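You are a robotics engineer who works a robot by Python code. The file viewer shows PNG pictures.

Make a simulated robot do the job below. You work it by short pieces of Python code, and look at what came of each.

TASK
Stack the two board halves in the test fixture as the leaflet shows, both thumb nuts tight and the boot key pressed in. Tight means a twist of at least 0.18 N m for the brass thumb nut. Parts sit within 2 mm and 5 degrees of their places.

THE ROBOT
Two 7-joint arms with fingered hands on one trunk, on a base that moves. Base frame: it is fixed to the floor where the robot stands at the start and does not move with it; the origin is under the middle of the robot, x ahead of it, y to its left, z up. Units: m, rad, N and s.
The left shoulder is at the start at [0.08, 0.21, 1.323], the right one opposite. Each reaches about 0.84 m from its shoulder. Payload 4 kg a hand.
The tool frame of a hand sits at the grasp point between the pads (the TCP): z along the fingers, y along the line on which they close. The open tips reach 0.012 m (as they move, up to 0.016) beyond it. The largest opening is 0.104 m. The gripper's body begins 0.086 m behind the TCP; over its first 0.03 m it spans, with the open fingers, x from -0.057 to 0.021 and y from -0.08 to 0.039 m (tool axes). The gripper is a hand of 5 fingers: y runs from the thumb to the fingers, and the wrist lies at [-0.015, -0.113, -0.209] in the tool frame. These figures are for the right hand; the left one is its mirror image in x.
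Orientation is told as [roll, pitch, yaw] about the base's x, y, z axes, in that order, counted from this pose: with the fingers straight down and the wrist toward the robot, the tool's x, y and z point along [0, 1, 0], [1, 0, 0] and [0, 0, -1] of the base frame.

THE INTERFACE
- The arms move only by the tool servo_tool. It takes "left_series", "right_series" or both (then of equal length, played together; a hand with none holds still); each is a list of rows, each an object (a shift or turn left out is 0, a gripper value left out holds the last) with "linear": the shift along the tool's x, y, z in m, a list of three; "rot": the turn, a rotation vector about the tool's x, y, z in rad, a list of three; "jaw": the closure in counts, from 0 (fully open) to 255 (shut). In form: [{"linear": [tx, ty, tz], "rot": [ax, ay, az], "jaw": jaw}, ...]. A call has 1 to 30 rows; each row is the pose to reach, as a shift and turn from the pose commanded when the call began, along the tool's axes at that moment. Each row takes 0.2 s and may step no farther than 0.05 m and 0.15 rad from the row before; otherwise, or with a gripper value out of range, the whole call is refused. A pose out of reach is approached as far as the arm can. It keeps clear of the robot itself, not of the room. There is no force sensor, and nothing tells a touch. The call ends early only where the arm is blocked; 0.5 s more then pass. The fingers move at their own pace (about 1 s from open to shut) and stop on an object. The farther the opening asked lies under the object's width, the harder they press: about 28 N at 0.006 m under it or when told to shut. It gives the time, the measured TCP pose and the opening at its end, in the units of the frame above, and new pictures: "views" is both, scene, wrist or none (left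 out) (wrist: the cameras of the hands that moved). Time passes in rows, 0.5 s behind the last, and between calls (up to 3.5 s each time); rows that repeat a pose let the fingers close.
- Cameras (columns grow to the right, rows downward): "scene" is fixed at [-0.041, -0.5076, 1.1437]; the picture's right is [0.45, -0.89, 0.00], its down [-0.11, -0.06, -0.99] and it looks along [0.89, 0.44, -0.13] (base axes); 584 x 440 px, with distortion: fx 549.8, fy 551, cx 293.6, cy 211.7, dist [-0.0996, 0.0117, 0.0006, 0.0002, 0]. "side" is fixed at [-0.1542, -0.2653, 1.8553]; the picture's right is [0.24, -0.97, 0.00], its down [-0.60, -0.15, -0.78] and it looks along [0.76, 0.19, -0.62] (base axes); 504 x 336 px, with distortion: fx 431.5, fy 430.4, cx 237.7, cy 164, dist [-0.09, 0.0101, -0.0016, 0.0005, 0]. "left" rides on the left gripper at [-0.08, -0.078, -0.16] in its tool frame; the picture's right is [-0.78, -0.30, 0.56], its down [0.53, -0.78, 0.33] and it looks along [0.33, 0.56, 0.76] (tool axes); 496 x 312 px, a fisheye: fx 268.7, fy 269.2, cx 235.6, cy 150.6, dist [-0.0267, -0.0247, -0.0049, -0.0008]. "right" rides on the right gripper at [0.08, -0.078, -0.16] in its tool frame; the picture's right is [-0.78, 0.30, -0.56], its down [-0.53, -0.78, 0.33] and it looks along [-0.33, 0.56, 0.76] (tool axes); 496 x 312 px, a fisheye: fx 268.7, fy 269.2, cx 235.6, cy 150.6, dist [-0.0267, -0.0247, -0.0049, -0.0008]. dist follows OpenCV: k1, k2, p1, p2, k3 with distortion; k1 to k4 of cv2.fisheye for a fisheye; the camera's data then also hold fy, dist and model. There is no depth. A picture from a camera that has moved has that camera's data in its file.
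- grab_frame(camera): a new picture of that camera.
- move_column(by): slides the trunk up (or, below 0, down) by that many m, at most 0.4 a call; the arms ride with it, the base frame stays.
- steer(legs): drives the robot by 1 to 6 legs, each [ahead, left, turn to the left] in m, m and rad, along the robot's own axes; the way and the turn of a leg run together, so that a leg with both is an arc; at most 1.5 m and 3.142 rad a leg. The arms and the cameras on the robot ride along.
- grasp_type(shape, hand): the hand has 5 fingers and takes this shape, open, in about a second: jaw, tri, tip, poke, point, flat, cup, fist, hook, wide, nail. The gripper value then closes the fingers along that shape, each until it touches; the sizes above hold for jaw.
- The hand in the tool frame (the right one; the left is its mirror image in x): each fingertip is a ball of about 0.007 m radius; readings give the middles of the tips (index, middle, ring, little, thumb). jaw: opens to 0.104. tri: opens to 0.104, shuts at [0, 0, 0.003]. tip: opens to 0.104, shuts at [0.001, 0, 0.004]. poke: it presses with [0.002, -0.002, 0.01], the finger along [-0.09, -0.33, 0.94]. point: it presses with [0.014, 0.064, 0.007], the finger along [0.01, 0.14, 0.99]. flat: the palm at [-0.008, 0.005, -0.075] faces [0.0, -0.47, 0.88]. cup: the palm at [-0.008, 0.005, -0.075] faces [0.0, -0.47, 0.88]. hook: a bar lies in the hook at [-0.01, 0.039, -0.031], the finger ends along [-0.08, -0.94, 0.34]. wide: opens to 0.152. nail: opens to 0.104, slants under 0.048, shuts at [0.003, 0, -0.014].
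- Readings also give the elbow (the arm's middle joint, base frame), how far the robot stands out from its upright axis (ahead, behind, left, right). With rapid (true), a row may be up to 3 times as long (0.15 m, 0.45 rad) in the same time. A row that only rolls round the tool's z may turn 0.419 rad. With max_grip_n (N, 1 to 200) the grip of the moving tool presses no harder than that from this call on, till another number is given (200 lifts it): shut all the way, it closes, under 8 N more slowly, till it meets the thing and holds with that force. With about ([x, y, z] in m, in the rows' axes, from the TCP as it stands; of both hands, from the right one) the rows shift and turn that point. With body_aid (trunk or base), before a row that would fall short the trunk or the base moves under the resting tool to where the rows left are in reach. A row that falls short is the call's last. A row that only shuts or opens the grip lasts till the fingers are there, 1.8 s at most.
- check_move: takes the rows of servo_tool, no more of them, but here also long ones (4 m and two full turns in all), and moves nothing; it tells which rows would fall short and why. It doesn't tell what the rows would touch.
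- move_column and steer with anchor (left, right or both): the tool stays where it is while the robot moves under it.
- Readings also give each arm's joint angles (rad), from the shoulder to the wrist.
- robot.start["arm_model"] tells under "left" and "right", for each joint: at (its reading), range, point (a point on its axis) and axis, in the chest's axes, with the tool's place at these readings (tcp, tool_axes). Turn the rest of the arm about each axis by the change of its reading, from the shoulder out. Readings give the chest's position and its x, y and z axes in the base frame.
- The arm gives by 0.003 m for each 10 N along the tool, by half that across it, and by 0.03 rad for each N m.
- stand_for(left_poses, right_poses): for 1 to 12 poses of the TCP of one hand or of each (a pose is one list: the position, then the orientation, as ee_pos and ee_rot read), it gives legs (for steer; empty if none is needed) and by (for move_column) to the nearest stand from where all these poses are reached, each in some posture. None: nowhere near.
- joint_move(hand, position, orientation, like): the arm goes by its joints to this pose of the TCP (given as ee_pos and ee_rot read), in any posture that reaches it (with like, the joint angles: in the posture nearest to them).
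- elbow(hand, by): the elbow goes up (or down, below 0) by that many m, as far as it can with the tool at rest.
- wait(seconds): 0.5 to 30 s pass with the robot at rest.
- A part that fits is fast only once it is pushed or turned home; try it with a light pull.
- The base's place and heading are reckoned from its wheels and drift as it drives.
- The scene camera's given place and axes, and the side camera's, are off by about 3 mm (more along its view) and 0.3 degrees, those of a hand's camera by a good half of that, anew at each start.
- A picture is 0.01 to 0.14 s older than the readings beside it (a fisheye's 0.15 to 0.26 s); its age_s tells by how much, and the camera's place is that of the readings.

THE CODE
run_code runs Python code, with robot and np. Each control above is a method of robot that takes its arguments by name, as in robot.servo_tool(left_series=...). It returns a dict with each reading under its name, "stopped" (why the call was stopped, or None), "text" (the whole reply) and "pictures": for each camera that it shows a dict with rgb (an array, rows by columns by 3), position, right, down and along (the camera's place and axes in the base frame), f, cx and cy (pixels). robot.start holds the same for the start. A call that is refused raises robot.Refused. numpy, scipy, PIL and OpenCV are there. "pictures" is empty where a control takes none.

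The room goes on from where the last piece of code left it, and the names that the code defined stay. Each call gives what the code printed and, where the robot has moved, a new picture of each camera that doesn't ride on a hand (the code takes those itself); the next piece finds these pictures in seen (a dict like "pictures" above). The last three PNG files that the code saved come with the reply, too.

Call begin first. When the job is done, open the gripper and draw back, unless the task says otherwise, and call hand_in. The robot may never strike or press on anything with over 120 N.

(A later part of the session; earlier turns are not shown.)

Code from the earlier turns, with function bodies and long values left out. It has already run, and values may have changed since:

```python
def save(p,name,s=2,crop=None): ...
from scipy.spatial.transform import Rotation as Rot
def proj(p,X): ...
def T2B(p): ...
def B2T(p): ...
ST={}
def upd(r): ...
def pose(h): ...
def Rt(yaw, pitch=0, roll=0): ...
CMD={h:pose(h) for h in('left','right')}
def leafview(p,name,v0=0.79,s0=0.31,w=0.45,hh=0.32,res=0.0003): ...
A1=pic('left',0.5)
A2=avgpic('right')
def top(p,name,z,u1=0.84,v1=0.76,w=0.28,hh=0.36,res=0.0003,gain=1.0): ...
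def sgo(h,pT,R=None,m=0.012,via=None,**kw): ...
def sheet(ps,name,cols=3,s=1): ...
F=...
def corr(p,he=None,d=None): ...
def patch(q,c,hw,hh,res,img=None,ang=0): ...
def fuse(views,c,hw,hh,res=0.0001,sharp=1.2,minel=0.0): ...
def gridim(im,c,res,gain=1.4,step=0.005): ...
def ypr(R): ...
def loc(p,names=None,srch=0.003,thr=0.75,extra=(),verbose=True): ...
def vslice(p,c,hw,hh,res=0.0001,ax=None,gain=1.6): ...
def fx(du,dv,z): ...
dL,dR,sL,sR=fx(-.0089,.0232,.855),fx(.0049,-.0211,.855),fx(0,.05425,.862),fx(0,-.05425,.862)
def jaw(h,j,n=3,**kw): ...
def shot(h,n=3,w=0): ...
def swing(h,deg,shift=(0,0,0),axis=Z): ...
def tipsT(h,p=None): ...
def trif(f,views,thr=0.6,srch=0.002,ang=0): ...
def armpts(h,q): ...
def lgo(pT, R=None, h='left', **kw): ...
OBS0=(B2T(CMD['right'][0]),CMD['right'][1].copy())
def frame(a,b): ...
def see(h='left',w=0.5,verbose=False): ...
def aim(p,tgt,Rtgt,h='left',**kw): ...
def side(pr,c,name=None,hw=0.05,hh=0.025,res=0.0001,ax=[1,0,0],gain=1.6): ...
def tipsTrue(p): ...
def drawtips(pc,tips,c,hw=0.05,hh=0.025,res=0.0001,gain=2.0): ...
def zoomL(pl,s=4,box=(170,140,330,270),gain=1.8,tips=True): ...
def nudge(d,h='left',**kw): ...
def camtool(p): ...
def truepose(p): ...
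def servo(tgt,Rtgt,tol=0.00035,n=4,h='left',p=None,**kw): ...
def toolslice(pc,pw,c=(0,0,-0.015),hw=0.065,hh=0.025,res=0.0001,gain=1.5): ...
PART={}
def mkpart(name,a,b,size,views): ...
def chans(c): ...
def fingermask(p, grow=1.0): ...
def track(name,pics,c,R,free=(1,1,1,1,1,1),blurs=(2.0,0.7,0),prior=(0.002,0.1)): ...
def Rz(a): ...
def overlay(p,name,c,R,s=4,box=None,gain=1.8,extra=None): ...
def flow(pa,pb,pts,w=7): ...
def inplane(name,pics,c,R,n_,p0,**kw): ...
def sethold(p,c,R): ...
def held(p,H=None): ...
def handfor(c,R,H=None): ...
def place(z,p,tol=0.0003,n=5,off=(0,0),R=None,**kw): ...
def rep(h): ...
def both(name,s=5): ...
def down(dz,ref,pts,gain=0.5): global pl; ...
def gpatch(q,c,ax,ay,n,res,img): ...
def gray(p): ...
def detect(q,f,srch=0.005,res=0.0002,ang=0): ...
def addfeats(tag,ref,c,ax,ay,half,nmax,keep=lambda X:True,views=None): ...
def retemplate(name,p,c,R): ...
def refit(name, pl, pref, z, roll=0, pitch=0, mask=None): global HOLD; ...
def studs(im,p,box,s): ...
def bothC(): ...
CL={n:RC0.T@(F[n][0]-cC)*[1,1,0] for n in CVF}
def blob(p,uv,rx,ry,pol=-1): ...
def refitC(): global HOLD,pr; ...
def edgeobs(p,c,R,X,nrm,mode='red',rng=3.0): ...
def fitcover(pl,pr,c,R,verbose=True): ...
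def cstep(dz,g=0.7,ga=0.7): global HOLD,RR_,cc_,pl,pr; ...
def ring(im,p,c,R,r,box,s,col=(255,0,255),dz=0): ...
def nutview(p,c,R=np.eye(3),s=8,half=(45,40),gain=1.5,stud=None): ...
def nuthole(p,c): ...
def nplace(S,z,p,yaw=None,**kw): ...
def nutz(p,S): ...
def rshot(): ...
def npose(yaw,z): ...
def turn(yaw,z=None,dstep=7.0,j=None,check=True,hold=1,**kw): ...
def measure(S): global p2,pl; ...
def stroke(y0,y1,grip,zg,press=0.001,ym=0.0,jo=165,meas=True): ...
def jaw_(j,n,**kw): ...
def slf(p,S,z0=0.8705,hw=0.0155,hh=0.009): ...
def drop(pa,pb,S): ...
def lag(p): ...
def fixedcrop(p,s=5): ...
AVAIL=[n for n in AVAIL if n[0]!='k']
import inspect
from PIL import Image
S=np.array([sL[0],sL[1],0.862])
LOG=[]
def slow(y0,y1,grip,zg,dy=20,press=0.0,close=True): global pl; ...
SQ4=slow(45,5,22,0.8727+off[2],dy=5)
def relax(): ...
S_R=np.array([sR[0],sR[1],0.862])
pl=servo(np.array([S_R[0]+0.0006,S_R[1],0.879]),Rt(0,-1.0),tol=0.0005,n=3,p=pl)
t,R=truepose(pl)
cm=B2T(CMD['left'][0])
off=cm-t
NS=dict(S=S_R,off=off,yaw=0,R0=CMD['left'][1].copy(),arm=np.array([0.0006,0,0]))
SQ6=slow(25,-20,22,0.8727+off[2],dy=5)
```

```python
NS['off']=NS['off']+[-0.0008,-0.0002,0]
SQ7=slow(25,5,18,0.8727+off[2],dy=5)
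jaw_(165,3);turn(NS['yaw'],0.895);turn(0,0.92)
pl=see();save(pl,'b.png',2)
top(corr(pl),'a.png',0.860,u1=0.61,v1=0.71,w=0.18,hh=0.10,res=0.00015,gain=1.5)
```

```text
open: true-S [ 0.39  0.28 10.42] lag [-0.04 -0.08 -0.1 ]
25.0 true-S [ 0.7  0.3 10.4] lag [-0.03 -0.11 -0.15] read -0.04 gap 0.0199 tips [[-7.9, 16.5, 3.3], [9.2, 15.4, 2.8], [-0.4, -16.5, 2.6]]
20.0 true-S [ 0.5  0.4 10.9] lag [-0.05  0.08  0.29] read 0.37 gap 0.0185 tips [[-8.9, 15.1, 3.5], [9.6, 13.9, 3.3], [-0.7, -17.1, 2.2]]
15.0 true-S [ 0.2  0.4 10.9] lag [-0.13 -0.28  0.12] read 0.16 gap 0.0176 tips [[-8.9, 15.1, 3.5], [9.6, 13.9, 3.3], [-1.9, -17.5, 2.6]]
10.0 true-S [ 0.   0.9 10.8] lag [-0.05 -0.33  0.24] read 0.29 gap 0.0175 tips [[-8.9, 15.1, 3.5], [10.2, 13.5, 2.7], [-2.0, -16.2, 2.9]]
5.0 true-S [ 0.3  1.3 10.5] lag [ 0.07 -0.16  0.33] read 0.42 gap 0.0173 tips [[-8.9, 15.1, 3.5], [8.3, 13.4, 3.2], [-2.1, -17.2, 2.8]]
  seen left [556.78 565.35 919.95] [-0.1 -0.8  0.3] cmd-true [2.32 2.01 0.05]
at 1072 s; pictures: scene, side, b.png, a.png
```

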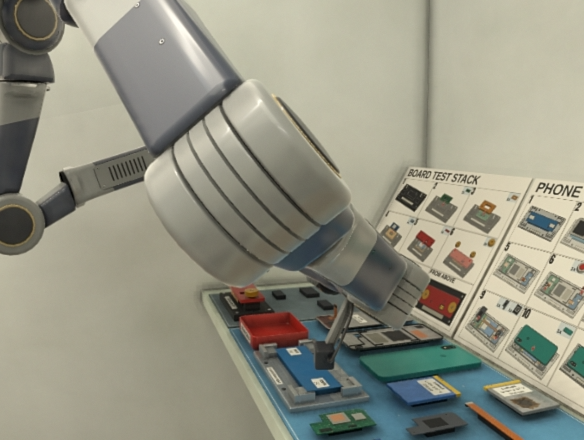

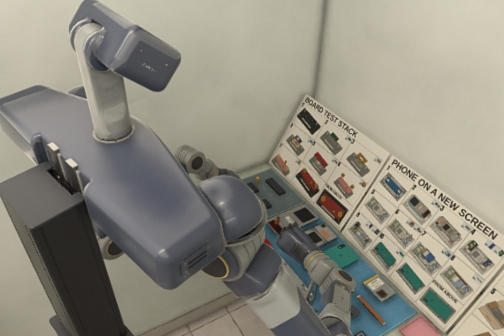

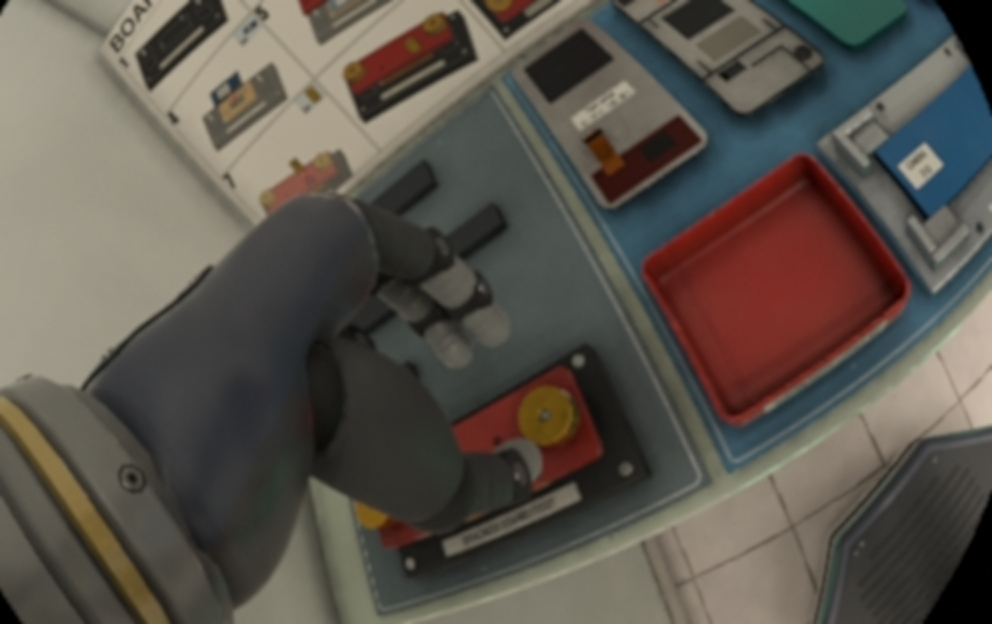

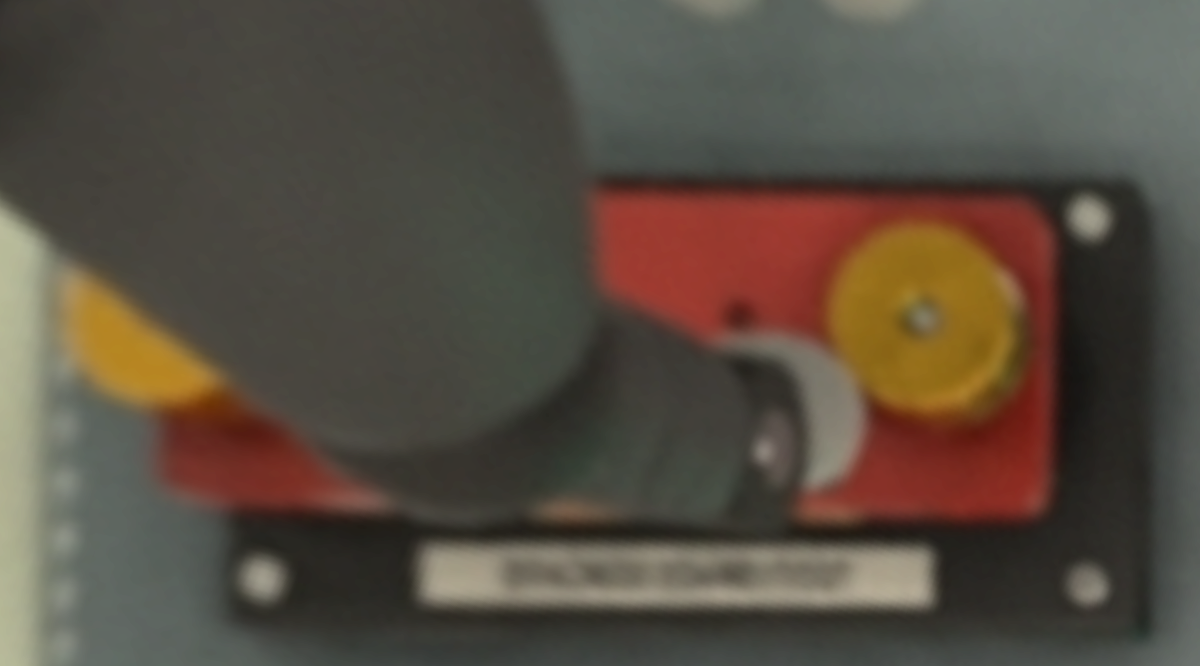

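```python
def firm(y0,y1,grip,zg,dy=5,lim=0.6,n=3):
    global pl
    jaw_(165,2);turn(NS['yaw'],zg+0.005);turn(y0,zg+0.005,dstep=8);turn(y0,zg)
    pl=shot('left',2,0.5);loc(pl,AVAIL,verbose=False,srch=0.004);e=truepose(pl)[0]-NS['S'];print('open: true-S',(e*1000).round(2),'lag',lag(pl).round(2))
    if np.linalg.norm(e[:2])>0.0025: print('off centre');return []
    jaw_(255,1,max_grip_n=grip);out=[];k=0
    for y in np.arange(y0,y1-0.1,-dy):
        if y!=y0: turn(y,zg,dstep=5,check=False)
        pl=shot('left',2,0.5);loc(pl,AVAIL,verbose=False,srch=0.004);t=np.array(ST['left_fingertips'])*1000;L=lag(pl);e=(truepose(pl)[0]-NS['S'])*1000
        print(y,'true-S',e.round(1),'lag',L.round(2),'gap',ST['left_finger_gap'],'tips',t[[0,1,4]].round(1).tolist());out.append(pl)
        k+=L[2]>lim
        if k>=n or np.linalg.norm(e[:2])>3.5: break
    jaw_(165,3)
    return out
turn(0,0.890)
SQ8=firm(50,-10,24,0.8727+off[2])
turn(NS['yaw'],0.885)
```

```text
open: true-S [-0.05  0.28 11.26] lag [-0.04 -0.15  0.1 ]
50.0 true-S [ 0.4  0.  11. ] lag [ 0.   -0.18  0.06] gap 0.0159 tips [[-9.2, 13.2, 4.3], [8.6, 15.2, 3.6], [-1.2, -15.2, 1.3]]
45.0 true-S [ 0.3  0.6 10.9] lag [-0.27 -0.09 -0.08] gap 0.0155 tips [[-9.2, 13.2, 4.3], [9.3, 14.0, 3.2], [-2.3, -16.5, 2.6]]
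40.0 true-S [ 0.5  0.9 10.9] lag [-0.23  0.08  0.01] gap 0.0152 tips [[-9.2, 13.2, 4.3], [9.7, 13.9, 3.9], [-1.2, -16.9, 2.2]]
35.0 true-S [ 0.9 -0.2 11. ] lag [-0.18 -0.26  0.27] gap 0.0152 tips [[-9.2, 13.2, 4.3], [12.1, 13.3, 2.9], [-2.6, -16.4, 1.9]]
30.0 true-S [ 0.4  1.7 10.7] lag [-0.06 -0.28  0.35] gap 0.0146 tips [[-8.3, 15.1, 4.6], [10.2, 12.5, 3.4], [7.2, -16.2, 1.5]]
25.0 true-S [ 0.   2.6 10.9] lag [ 0.28 -0.14  0.03] gap 0.0146 tips [[-9.5, 15.2, 3.5], [10.3, 10.8, 2.9], [3.7, -15.7, 2.2]]
20.0 true-S [-0.1  4.6 11. ] lag [-0.   -0.25  0.52] gap 0.0139 tips [[-9.7, 14.3, 4.2], [8.5, 11.4, 3.0], [1.3, -17.1, 2.1]]
at 1088 s; pictures: scene, side
```

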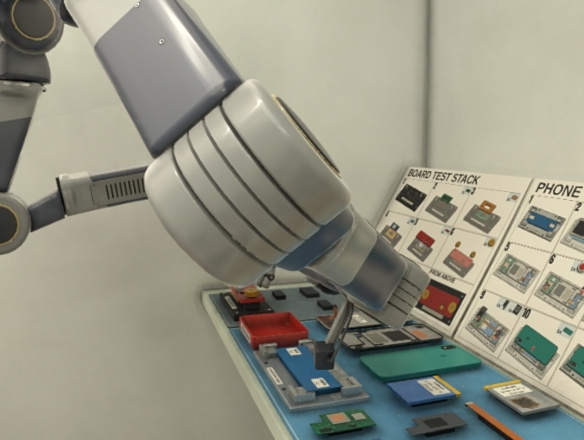

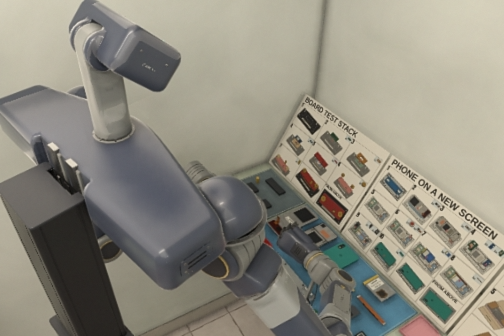

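```python
def spring(y0,y1,grip,zg):
    global pl
    turn(NS['yaw'],zg+0.005);turn(y0,zg+0.005,dstep=8);turn(y0,zg)
    e=B2T(pose('left')[0])-B2T(CMD['left'][0])
    if np.linalg.norm(e[:2])>0.005: print('off centre',e);return
    jaw_(255,3,max_grip_n=grip);g0=ST['left_finger_gap']
    turn(y1,zg,dstep=4,check=False)
    pl=shot('left',2,0.5);loc(pl,AVAIL,verbose=False,srch=0.004);a=lag(pl)[2];ta=truepose(pl)[0];t=np.array(ST['left_fingertips'])*1000
    jaw_(165,3)
    pl=shot('left',2,0.5);loc(pl,AVAIL,verbose=False,srch=0.004);b=lag(pl)[2];tb=truepose(pl)[0]
    print(y0,y1,'gap',g0,'loaded %.2f free %.2f -> %.2f N m'%(a,b,np.radians(a-b)/0.03),'shift',((ta-tb)*1000).round(1),'free-S',((tb-NS['S'])*1000).round(1),t[[0,1,4]].round(1).tolist())
for y0,y1 in((20,4),(10,-10),(0,-24),(20,0)):
    spring(y0,y1,24,0.8729+off[2])
turn(NS['yaw'],0.885)
```

```text
20 4 gap 0.0188 loaded 0.46 free 0.29 -> 0.10 N m shift [-0.2  0.4  0.1] free-S [ 0.2  0.1 10.9] [[-8.3, 15.0, 3.2], [10.3, 15.3, 3.5], [-3.3, -15.8, 1.3]]
10 -10 gap 0.0159 loaded 0.33 free -0.03 -> 0.21 N m shift [ 0.2  0.9 -0.6] free-S [ 1.1 -0.3 11.8] [[-8.3, 13.3, 4.2], [8.4, 13.2, 3.2], [-4.8, -17.1, 2.4]]
0 -24 gap 0.017 loaded 0.20 free -0.15 -> 0.20 N m shift [ 0.8  2.5 -0.5] free-S [ 0.4 -0.  12.1] [[-8.4, 15.9, 4.1], [8.7, 11.9, 3.4], [0.5, -15.6, 1.0]]
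20 0 gap 0.0153 loaded 0.18 free -0.03 -> 0.12 N m shift [-0.2  0.8 -0.5] free-S [ 0.9 -0.5 11.5] [[-7.5, 13.7, 3.9], [10.1, 14.1, 4.0], [-3.2, -16.1, 2.0]]
at 1123 s; pictures: scene, side
```

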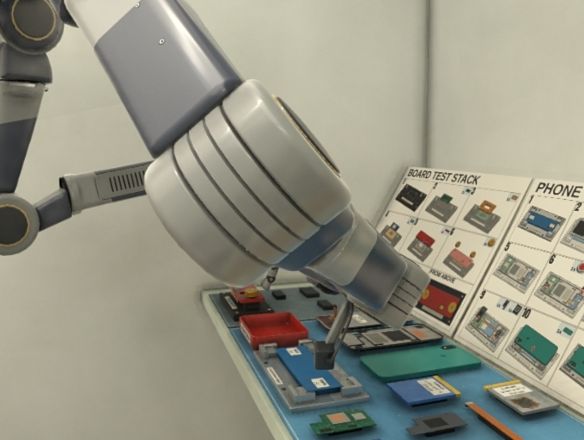

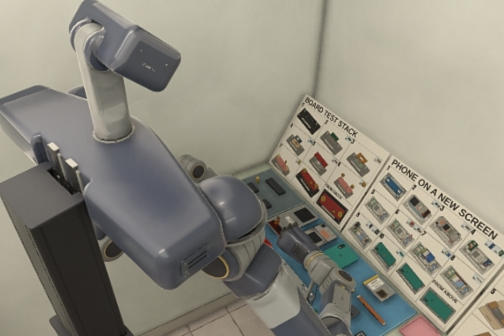

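```python
def rlag(): return float(np.degrees(B2T(Rot.from_matrix(pose('left')[1]@CMD['left'][1].T).as_rotvec()))[2])
def tipx(): 
    t=np.array(ST['left_fingertips'])*1000;return t[[0,1,4]].round(1).tolist()
def spring2(y0,y1,grip,zg,relax=False):
    global pl
    turn(NS['yaw'],zg+0.005);turn(y0,zg+0.005,dstep=8);turn(y0,zg)
    e=B2T(pose('left')[0])-B2T(CMD['left'][0]);l0=rlag()
    if np.linalg.norm(e[:2])>0.005: print('off centre',e);return
    jaw_(255,3,max_grip_n=grip);g0=ST['left_finger_gap'];l1=rlag();t0=tipx()
    turn(y1,zg,dstep=8,check=False,hold=0);L=[rlag()];T=[tipx()];pa=B2T(pose('left')[0])
    if relax:
        for w in(0.5,2): upd(robot.wait(seconds=w));L.append(rlag());T.append(tipx())
    jaw_(165,3);l3=rlag()
    print(y0,y1,'gap',g0,'open %.2f shut %.2f'%(l0,l1),'loaded',np.round(L,2),'free %.2f -> %.2f N m'%(l3,np.radians(L[0]-l3)/0.03),'shift',((pa-B2T(pose('left')[0]))*1000).round(1),'\n   ',t0,T)
print(ST['left_joint angles'],B2T(ST['left_elbow']))
for y0,y1 in((20,-4),(8,-16),(-5,-37)):
    spring2(y0,y1,200,0.8727+off[2],True)
turn(NS['yaw'],0.885)
```

```text
[0.244, -0.049, -0.255, 1.785, 0.162, -1.105, -0.283] [0.1548 0.5086 1.0211]
20 -4 gap 0.0157 open 0.14 shut 0.03 loaded [0.42 0.42 0.77] free 0.08 -> 0.20 N m shift [-0.2  3.  -0.6] 
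    [[-8.7, 14.6, 3.9], [11.6, 13.4, 2.8], [0.9, -16.1, 2.4]] [[[-8.6, 15.2, 4.2], [9.1, 10.0, 2.0], [-7.2, -16.2, 1.7]], [[-8.6, 15.2, 4.2], [10.8, 11.6, 3.2], [-5.5, -16.1, 2.4]], [[-8.6, 15.2, 4.2], [9.7, 11.4, 3.2], [-4.7, -17.0, 1.2]]]
8 -16 gap 0.0186 open 0.05 shut 0.05 loaded [0.1  0.28 0.33] free 0.10 -> 0.00 N m shift [1.  0.3 0.2] 
    [[-9.1, 13.9, 4.1], [8.2, 15.7, 3.5], [0.3, -16.1, 1.9]] [[[-9.8, 15.0, 4.2], [8.6, 12.9, 2.6], [-5.8, -14.6, 2.0]], [[-8.8, 14.3, 3.9], [8.6, 12.9, 2.6], [-5.8, -14.6, 2.0]], [[-7.6, 10.2, 3.1], [10.1, 16.3, 3.3], [-1.1, -14.8, 2.5]]]
-5 -37 gap 0.0152 open -0.30 shut -0.24 loaded [0.25 0.59 0.7 ] free 0.07 -> 0.10 N m shift [-0.   0.6 -0.8] 
    [[-9.4, 14.6, 3.6], [8.3, 16.2, 3.0], [-1.3, -15.4, 2.7]] [[[-9.4, 14.6, 3.6], [10.0, 13.0, 3.0], [-8.2, -14.4, 1.8]], [[-9.4, 14.6, 3.6], [10.2, 13.4, 3.0], [-8.2, -14.4, 1.8]], [[-9.3, 12.9, 4.0], [10.2, 13.4, 3.0], [-7.1, -13.6, 2.6]]]
at 1152 s; pictures: scene, side
```

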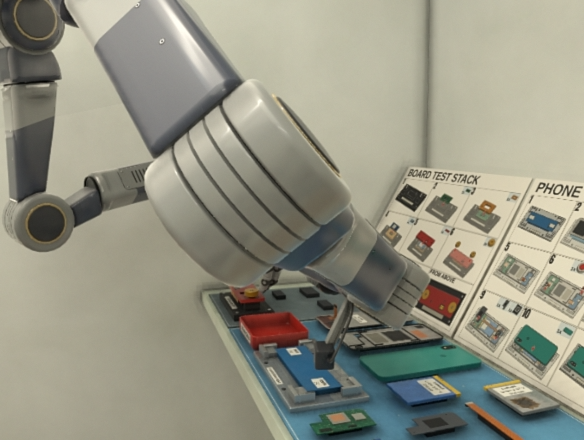

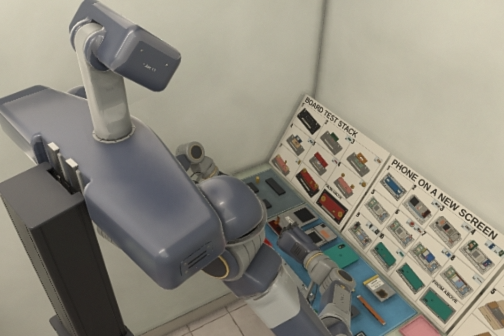

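```python
turn(0,0.901)
lgo([S[0]+0.002,S[1],0.901],step=0.03)
pl=see()
pl=servo(np.array([S[0]+0.0006,S[1],0.890]),Rt(0,-1.0),tol=0.0006,n=2,p=pl)
pl=servo(np.array([S[0]+0.0006,S[1],0.879]),Rt(0,-1.0),tol=0.0005,n=3,p=pl)
t,R=truepose(pl);cm=B2T(CMD['left'][0]);off=cm-t;print(off)
NS=dict(S=S,off=off,yaw=0,R0=CMD['left'][1].copy(),arm=np.array([0.0006,0,0]))
for y0,y1 in((40,14),(28,0)):
    spring2(y0,y1,200,0.8728+off[2],True)
turn(NS['yaw'],0.885)
```

```text
seen left [558.16 674.91 900.72] [-0.2 -0.7  0.3] cmd-true [1.77 0.24 0.28]
  seen left [558.37 675.21 889.38] [ 0.2 -0.9 -0.4] cmd-true [1.93 0.18 0.9 ]
  seen left [558.19 674.74 889.76] [-0.4 -1.   0.1] cmd-true [2.27 0.59 1.14]
  seen left [558.91 675.16 879.28] [ 0.2 -0.9  0.1] cmd-true [1.89 0.58 0.86]
[0.0019 0.0006 0.0009]
40 14 gap 0.018 open -0.07 shut -0.07 loaded [0.21 0.33 0.55] free 0.04 -> 0.10 N m shift [-2.3  0.7  0. ] 
    [[-9.2, 15.1, 3.9], [9.2, 13.8, 2.7], [1.0, -16.0, 1.8]] [[[-9.2, 15.1, 3.9], [10.3, 11.3, 2.1], [-6.2, -15.5, 2.7]], [[-9.2, 15.1, 3.9], [10.3, 11.3, 2.1], [-6.2, -15.5, 2.7]], [[-10.2, 14.1, 4.0], [9.8, 11.7, 3.7], [-4.2, -16.0, 2.0]]]
28 0 gap 0.0144 open -0.21 shut -0.16 loaded [0.23 0.23 0.51] free -0.17 -> 0.23 N m shift [2.3 1.4 0.7] 
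    [[-8.9, 11.6, 5.1], [6.1, 13.3, 3.5], [-1.1, -18.2, 1.2]] [[[-9.2, 12.7, 4.4], [8.0, 11.8, 4.5], [-9.3, -17.5, 2.4]], [[-9.2, 12.7, 4.4], [8.0, 11.8, 4.5], [-7.4, -16.7, 1.8]], [[-9.2, 12.7, 4.4], [9.2, 12.2, 3.6], [-6.9, -17.2, 2.7]]]
at 1179 s; pictures: scene, side
```

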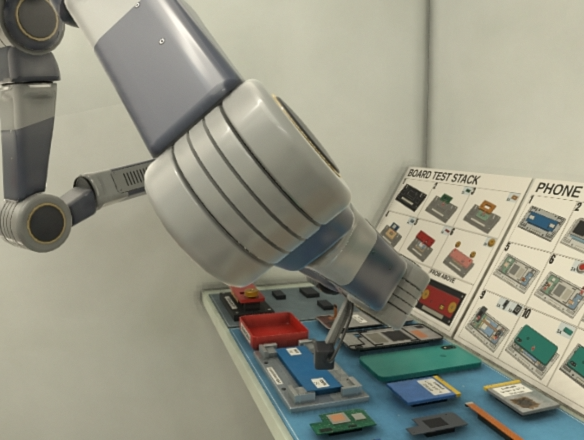

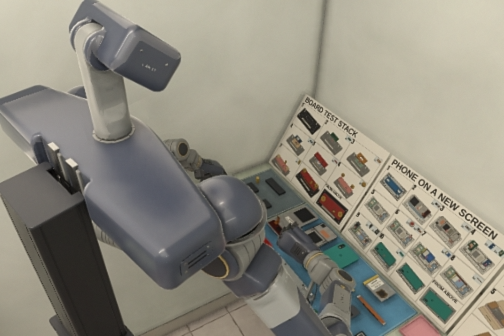

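```python
turn(0,0.90)
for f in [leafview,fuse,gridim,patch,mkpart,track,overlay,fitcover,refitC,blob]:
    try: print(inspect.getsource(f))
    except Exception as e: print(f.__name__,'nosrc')
print(CL, AVAIL if len(str(AVAIL))<1500 else list(AVAIL))
pl=see();KV=[pl]
top(corr(pl),'a.png',0.860,u1=0.59,v1=0.70,w=0.16,hh=0.065,res=0.0001,gain=1.8)
```

```text
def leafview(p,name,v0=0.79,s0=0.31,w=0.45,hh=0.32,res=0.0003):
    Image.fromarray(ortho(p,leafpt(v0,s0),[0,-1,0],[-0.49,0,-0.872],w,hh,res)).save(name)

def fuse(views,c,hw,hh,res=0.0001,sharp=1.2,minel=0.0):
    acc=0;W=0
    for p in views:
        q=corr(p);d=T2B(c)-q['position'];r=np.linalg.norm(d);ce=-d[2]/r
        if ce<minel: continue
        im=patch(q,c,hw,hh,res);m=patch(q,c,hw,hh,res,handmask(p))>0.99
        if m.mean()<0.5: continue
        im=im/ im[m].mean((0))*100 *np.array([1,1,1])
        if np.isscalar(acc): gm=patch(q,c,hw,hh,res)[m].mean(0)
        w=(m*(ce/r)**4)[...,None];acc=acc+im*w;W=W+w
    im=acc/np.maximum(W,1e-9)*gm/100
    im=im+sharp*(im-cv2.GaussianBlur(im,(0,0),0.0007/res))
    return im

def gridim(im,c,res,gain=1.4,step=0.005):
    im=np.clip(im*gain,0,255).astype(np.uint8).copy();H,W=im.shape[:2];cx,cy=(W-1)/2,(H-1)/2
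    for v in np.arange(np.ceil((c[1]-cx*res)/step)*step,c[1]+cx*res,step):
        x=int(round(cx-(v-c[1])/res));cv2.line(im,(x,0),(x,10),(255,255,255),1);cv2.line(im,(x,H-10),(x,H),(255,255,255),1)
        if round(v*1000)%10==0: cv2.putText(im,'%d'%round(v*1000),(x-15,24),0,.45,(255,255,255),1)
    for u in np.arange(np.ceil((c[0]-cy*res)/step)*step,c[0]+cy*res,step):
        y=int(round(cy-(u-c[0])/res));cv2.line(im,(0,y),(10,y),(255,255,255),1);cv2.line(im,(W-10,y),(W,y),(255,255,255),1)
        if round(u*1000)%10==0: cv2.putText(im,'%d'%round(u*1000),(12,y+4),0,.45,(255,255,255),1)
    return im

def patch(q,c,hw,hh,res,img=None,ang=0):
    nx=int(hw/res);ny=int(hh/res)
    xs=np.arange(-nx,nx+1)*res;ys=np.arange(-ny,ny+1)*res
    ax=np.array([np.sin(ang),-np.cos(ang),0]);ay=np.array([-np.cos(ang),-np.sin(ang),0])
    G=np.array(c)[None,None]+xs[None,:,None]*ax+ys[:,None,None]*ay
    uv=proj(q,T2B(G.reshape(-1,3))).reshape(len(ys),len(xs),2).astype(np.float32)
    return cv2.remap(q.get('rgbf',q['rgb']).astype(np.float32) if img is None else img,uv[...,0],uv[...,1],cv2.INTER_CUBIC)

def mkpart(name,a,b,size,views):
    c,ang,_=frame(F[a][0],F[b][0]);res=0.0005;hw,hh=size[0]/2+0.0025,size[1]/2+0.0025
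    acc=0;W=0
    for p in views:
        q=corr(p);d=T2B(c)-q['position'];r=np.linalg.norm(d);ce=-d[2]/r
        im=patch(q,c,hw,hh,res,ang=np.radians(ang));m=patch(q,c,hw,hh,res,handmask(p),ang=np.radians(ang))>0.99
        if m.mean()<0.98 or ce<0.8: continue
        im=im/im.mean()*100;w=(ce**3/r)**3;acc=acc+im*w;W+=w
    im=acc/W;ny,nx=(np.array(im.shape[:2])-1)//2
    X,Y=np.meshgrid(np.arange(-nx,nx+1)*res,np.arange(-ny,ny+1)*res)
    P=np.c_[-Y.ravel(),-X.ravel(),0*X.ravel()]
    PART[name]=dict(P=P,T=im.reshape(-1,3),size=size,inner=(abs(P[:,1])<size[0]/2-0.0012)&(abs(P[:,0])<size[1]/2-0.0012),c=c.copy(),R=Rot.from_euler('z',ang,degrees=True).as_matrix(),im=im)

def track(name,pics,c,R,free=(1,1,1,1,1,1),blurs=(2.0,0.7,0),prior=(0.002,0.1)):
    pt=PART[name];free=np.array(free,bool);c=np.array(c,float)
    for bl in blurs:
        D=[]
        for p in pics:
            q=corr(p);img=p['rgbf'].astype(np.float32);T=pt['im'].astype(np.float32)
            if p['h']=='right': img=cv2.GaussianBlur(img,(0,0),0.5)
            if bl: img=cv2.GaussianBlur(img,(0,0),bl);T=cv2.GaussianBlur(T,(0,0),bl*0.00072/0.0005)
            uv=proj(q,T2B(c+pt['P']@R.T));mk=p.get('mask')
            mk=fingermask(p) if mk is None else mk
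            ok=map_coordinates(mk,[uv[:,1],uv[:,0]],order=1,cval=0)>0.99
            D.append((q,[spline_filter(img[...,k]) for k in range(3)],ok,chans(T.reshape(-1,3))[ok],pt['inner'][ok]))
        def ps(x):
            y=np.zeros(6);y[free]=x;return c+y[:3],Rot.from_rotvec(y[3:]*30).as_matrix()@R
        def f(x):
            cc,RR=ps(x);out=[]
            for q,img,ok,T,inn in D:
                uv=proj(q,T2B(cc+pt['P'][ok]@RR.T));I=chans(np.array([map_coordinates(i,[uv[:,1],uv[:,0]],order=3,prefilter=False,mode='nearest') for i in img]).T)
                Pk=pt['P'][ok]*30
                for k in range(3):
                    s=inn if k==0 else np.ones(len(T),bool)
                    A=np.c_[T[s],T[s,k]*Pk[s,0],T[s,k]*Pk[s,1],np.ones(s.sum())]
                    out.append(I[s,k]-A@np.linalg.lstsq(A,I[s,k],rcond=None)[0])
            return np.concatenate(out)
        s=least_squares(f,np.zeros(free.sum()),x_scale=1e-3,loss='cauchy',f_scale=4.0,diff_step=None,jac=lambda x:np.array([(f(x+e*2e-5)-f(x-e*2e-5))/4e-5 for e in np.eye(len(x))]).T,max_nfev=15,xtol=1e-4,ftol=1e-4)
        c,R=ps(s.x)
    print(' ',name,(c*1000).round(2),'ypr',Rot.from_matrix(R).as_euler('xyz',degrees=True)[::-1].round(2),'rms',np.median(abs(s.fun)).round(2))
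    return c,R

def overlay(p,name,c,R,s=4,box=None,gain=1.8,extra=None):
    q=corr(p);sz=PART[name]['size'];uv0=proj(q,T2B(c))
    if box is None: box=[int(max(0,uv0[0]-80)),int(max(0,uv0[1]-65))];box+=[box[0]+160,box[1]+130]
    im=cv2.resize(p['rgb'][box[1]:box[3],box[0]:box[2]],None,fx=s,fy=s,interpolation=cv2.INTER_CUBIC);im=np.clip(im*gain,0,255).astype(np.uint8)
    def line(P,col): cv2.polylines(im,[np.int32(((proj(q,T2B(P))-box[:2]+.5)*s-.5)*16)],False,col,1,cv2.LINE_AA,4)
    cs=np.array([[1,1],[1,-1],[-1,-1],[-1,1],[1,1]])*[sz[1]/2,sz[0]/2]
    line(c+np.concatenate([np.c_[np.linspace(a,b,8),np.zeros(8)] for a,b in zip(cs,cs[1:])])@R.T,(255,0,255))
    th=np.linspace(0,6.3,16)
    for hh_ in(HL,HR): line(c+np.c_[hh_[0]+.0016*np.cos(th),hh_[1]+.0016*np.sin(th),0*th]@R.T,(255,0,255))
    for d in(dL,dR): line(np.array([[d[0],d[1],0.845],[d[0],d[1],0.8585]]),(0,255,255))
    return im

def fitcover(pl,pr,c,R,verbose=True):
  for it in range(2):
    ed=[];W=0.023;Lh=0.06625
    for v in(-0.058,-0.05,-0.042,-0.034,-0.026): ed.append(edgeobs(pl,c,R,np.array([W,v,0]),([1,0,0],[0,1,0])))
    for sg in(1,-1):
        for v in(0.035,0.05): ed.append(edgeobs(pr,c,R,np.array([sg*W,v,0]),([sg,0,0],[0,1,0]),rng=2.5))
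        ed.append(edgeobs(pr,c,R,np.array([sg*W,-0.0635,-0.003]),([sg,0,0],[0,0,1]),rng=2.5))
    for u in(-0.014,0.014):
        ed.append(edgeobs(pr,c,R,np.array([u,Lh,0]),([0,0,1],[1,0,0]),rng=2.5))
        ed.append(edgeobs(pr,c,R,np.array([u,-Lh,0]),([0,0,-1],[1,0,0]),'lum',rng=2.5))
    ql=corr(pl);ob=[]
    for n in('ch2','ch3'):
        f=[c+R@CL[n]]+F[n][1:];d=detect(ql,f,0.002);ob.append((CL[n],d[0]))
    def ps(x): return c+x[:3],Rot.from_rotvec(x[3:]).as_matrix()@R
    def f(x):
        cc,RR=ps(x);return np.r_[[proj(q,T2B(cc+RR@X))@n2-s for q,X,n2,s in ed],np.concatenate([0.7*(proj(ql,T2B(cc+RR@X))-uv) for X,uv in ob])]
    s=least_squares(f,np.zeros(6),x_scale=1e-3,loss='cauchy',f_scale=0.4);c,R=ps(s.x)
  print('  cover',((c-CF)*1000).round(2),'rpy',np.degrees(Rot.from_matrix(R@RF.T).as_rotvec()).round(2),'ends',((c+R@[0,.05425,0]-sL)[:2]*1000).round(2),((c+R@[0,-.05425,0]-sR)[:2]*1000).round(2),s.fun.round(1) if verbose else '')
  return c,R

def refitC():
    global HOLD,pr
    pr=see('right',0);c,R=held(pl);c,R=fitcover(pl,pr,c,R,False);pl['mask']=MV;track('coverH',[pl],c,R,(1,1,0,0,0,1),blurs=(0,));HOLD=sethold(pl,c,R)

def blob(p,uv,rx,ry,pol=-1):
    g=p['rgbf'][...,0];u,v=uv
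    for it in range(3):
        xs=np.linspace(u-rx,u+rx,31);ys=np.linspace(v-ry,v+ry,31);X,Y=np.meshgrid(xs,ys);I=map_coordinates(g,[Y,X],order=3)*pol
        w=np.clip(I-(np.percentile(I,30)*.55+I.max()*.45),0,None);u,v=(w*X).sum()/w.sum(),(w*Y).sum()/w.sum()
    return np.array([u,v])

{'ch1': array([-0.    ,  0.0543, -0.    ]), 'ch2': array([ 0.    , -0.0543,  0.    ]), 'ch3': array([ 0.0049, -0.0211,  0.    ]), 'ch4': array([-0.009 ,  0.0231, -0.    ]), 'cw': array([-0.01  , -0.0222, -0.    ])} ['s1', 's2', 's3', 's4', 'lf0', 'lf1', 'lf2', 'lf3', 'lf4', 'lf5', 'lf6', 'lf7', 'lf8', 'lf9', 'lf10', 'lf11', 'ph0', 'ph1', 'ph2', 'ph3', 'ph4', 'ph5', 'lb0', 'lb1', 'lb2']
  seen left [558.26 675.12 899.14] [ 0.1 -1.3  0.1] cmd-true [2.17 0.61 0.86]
at 1181 s; pictures: scene, side, a.png
```

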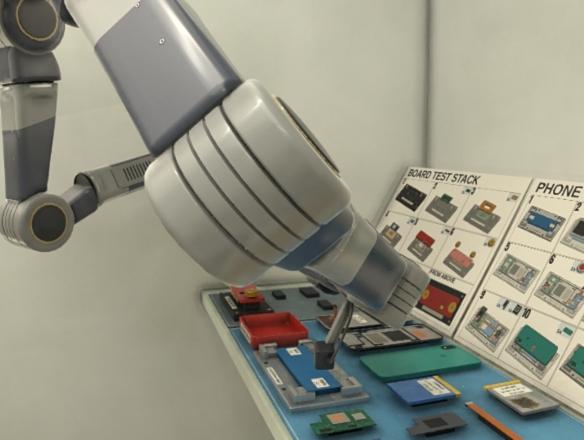

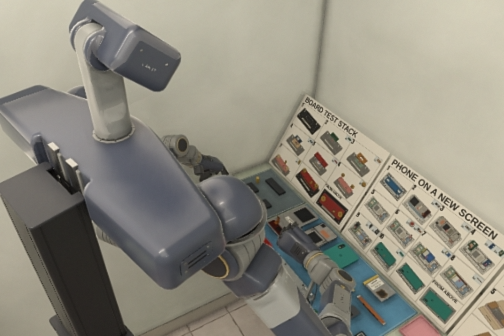

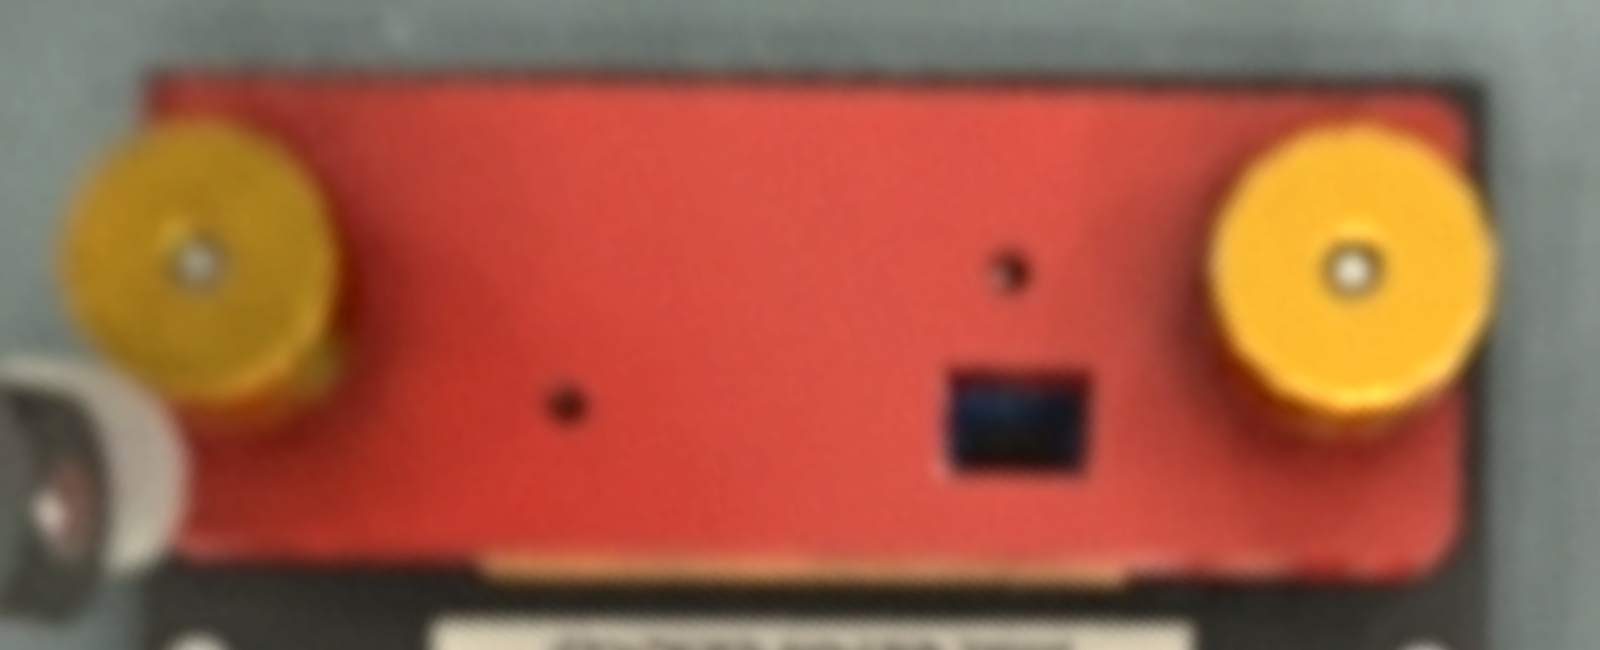

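```python
lgo([0.628,0.678,0.90],step=0.03);lgo([0.628,0.678,0.858],step=0.02)
pl=shot('left',8,0.5);loc(pl,AVAIL,verbose=False,srch=0.004);KW=pl;print(B2T(corr(pl)['position']))
a=gridim(patch(corr(pl),[0.5478,0.5983,0.860],0.015,0.012,0.00004),[0.5478,0.5983,0.860],0.00004,gain=1.6)
b=gridim(patch(corr(pl),[0.5478,0.5983,0.853],0.015,0.012,0.00004),[0.5478,0.5983,0.853],0.00004,gain=5)
sheet([a,b],'a.png',2,1)
Image.fromarray(np.clip(PART['blue']['im']*1.2,0,255).astype(np.uint8)).resize((PART['blue']['im'].shape[1]*8,PART['blue']['im'].shape[0]*8),Image.BICUBIC).save('b.png') if 'blue' in PART else print(list(PART))
leafview(corr(pl),'c.png',v0=0.80,s0=0.16,w=0.34,hh=0.17,res=0.0002)
```

```text
[0.5458 0.6012 1.014 ]
at 1184 s; pictures: scene, side, a.png, b.png, c.png
```

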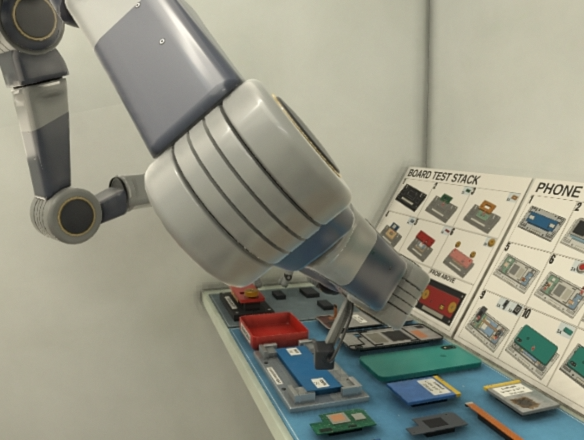

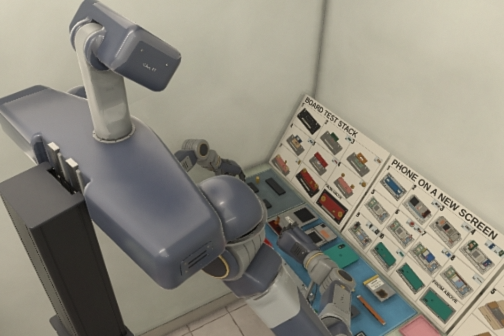

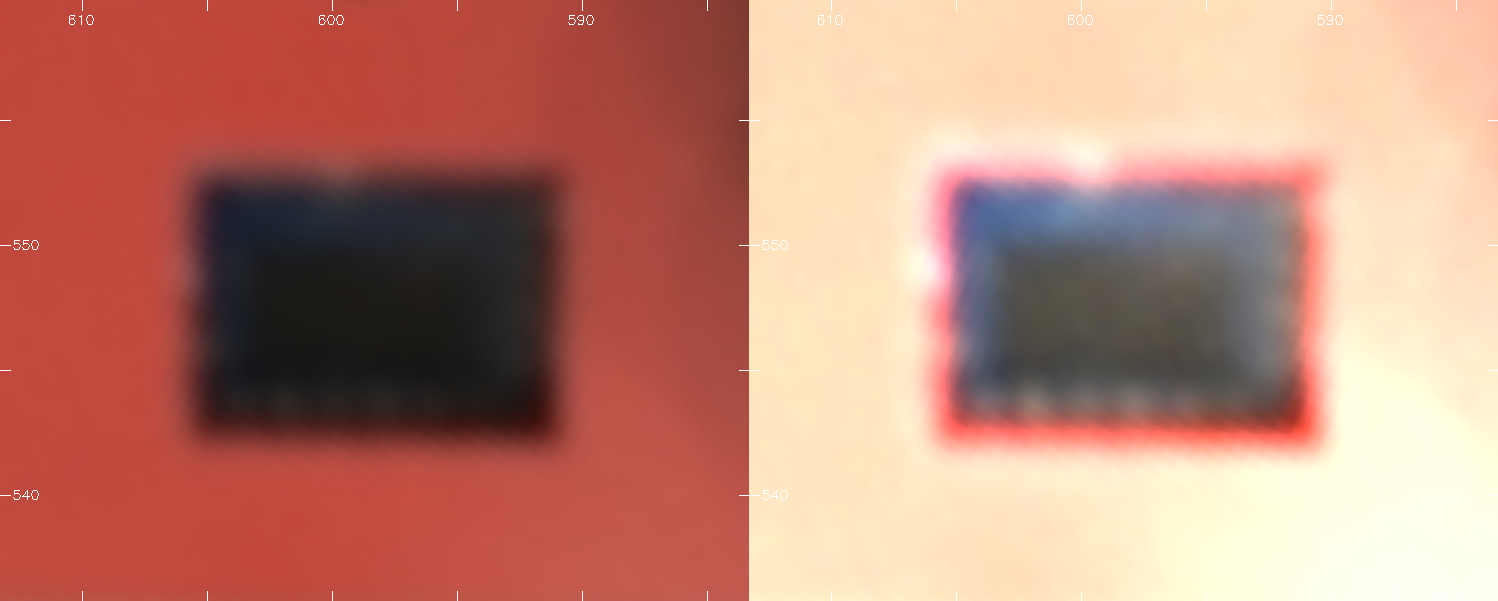

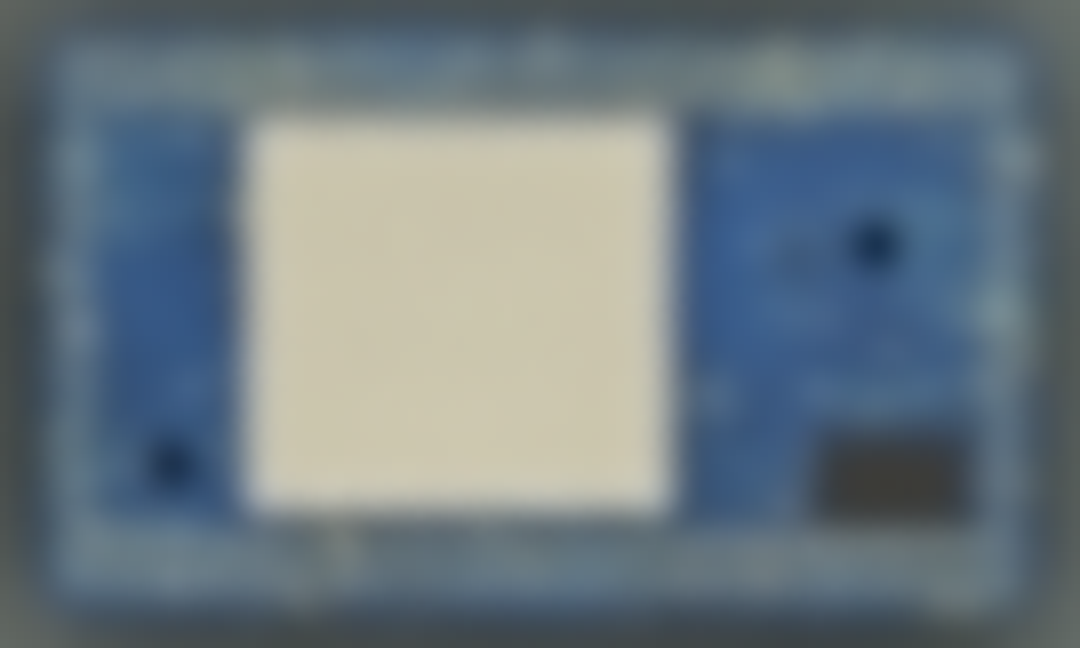

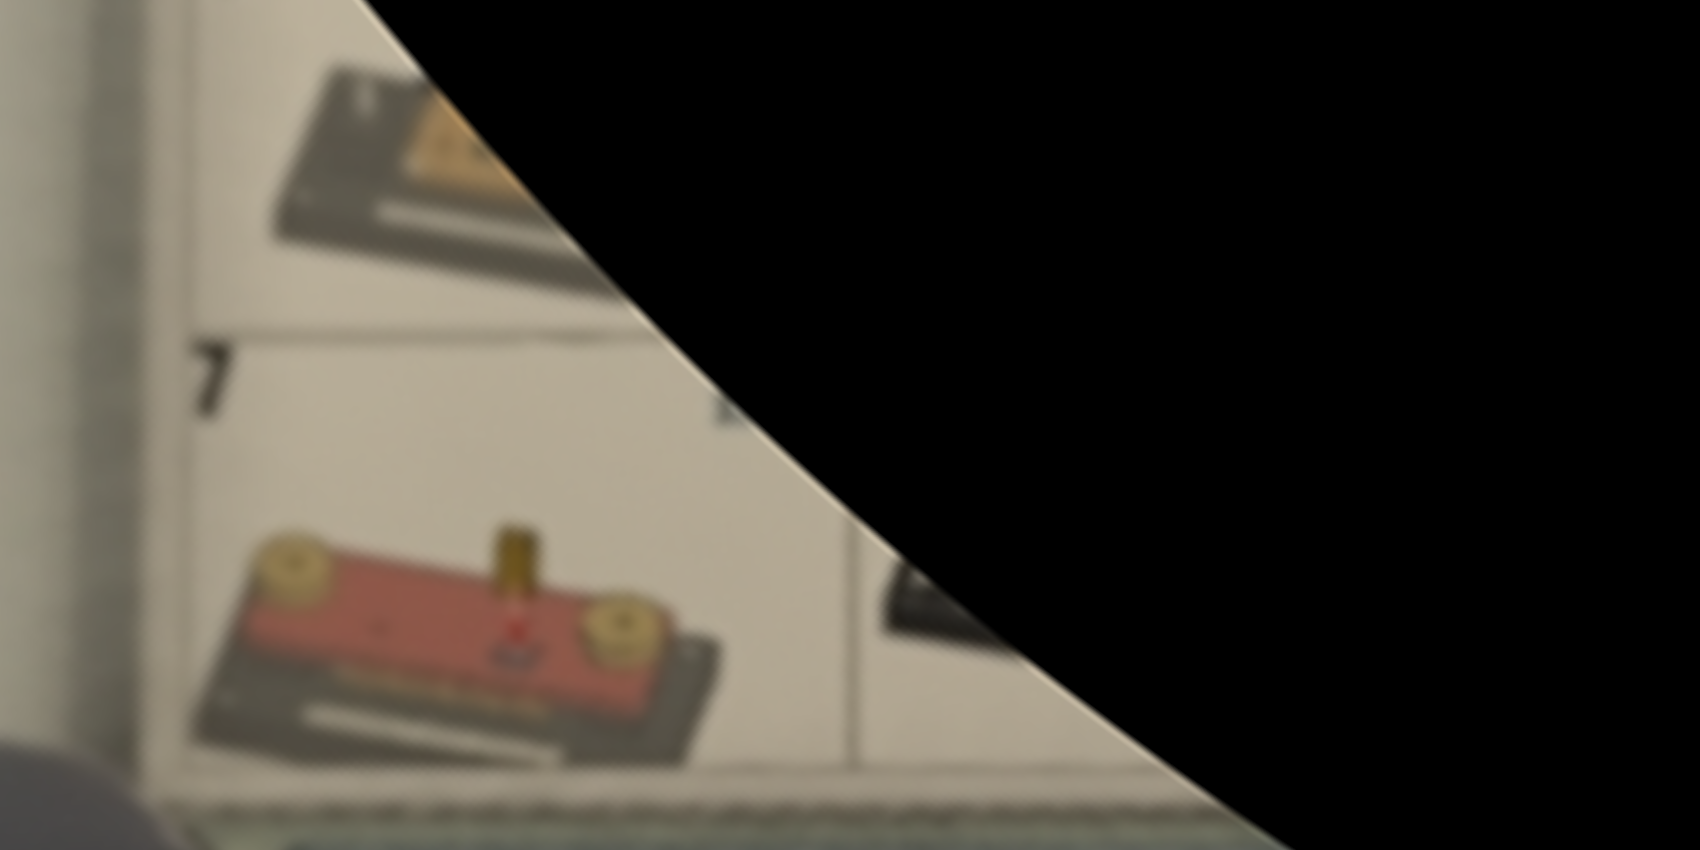

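```python
KT=np.array([0.5473,0.59845,0.852])
for nm_,p in(('a.png',A1),('b.png',A2)):
    leafview(p,nm_,v0=0.78,s0=0.115,w=0.40,hh=0.115,res=0.0002)
print([ (k,F[k]) for k in F if k.startswith('k')])
lgo([0.66,0.69,0.875],step=0.02);lgo([0.700,0.70,0.870],step=0.02)
pl=shot('left',8,0.5);loc(pl,AVAIL,verbose=True,srch=0.004);K0=pl
uv=proj(corr(pl),T2B([0.7466,0.696,0.835]));print(uv)
save(pl,'c.png',10,crop=(int(uv[0])-50,int(uv[1])-40,int(uv[0])+50,int(uv[1])+40))
```

```text
[('kch3', [array([0.5625, 0.5993, 0.8604]), 'd', 0.0015, -1]), ('kch4', [array([0.5484, 0.6434, 0.8602]), 'd', 0.0015, -1]), ('kcw', [array([0.5475, 0.5981, 0.8603]), 'r', (0.014, 0.01), -1])]
loc left [ 0.58 -0.83  0.93] [-0.01 -0.03 -0.02] {'lf0': 0.09, 'lf8': 0.08, 'ph0': 0.12, 'ph4': 0.08, 'ph5': 0.06}
[250.8741 155.4438]
at 1186 s; pictures: scene, side, a.png, b.png, c.png
```

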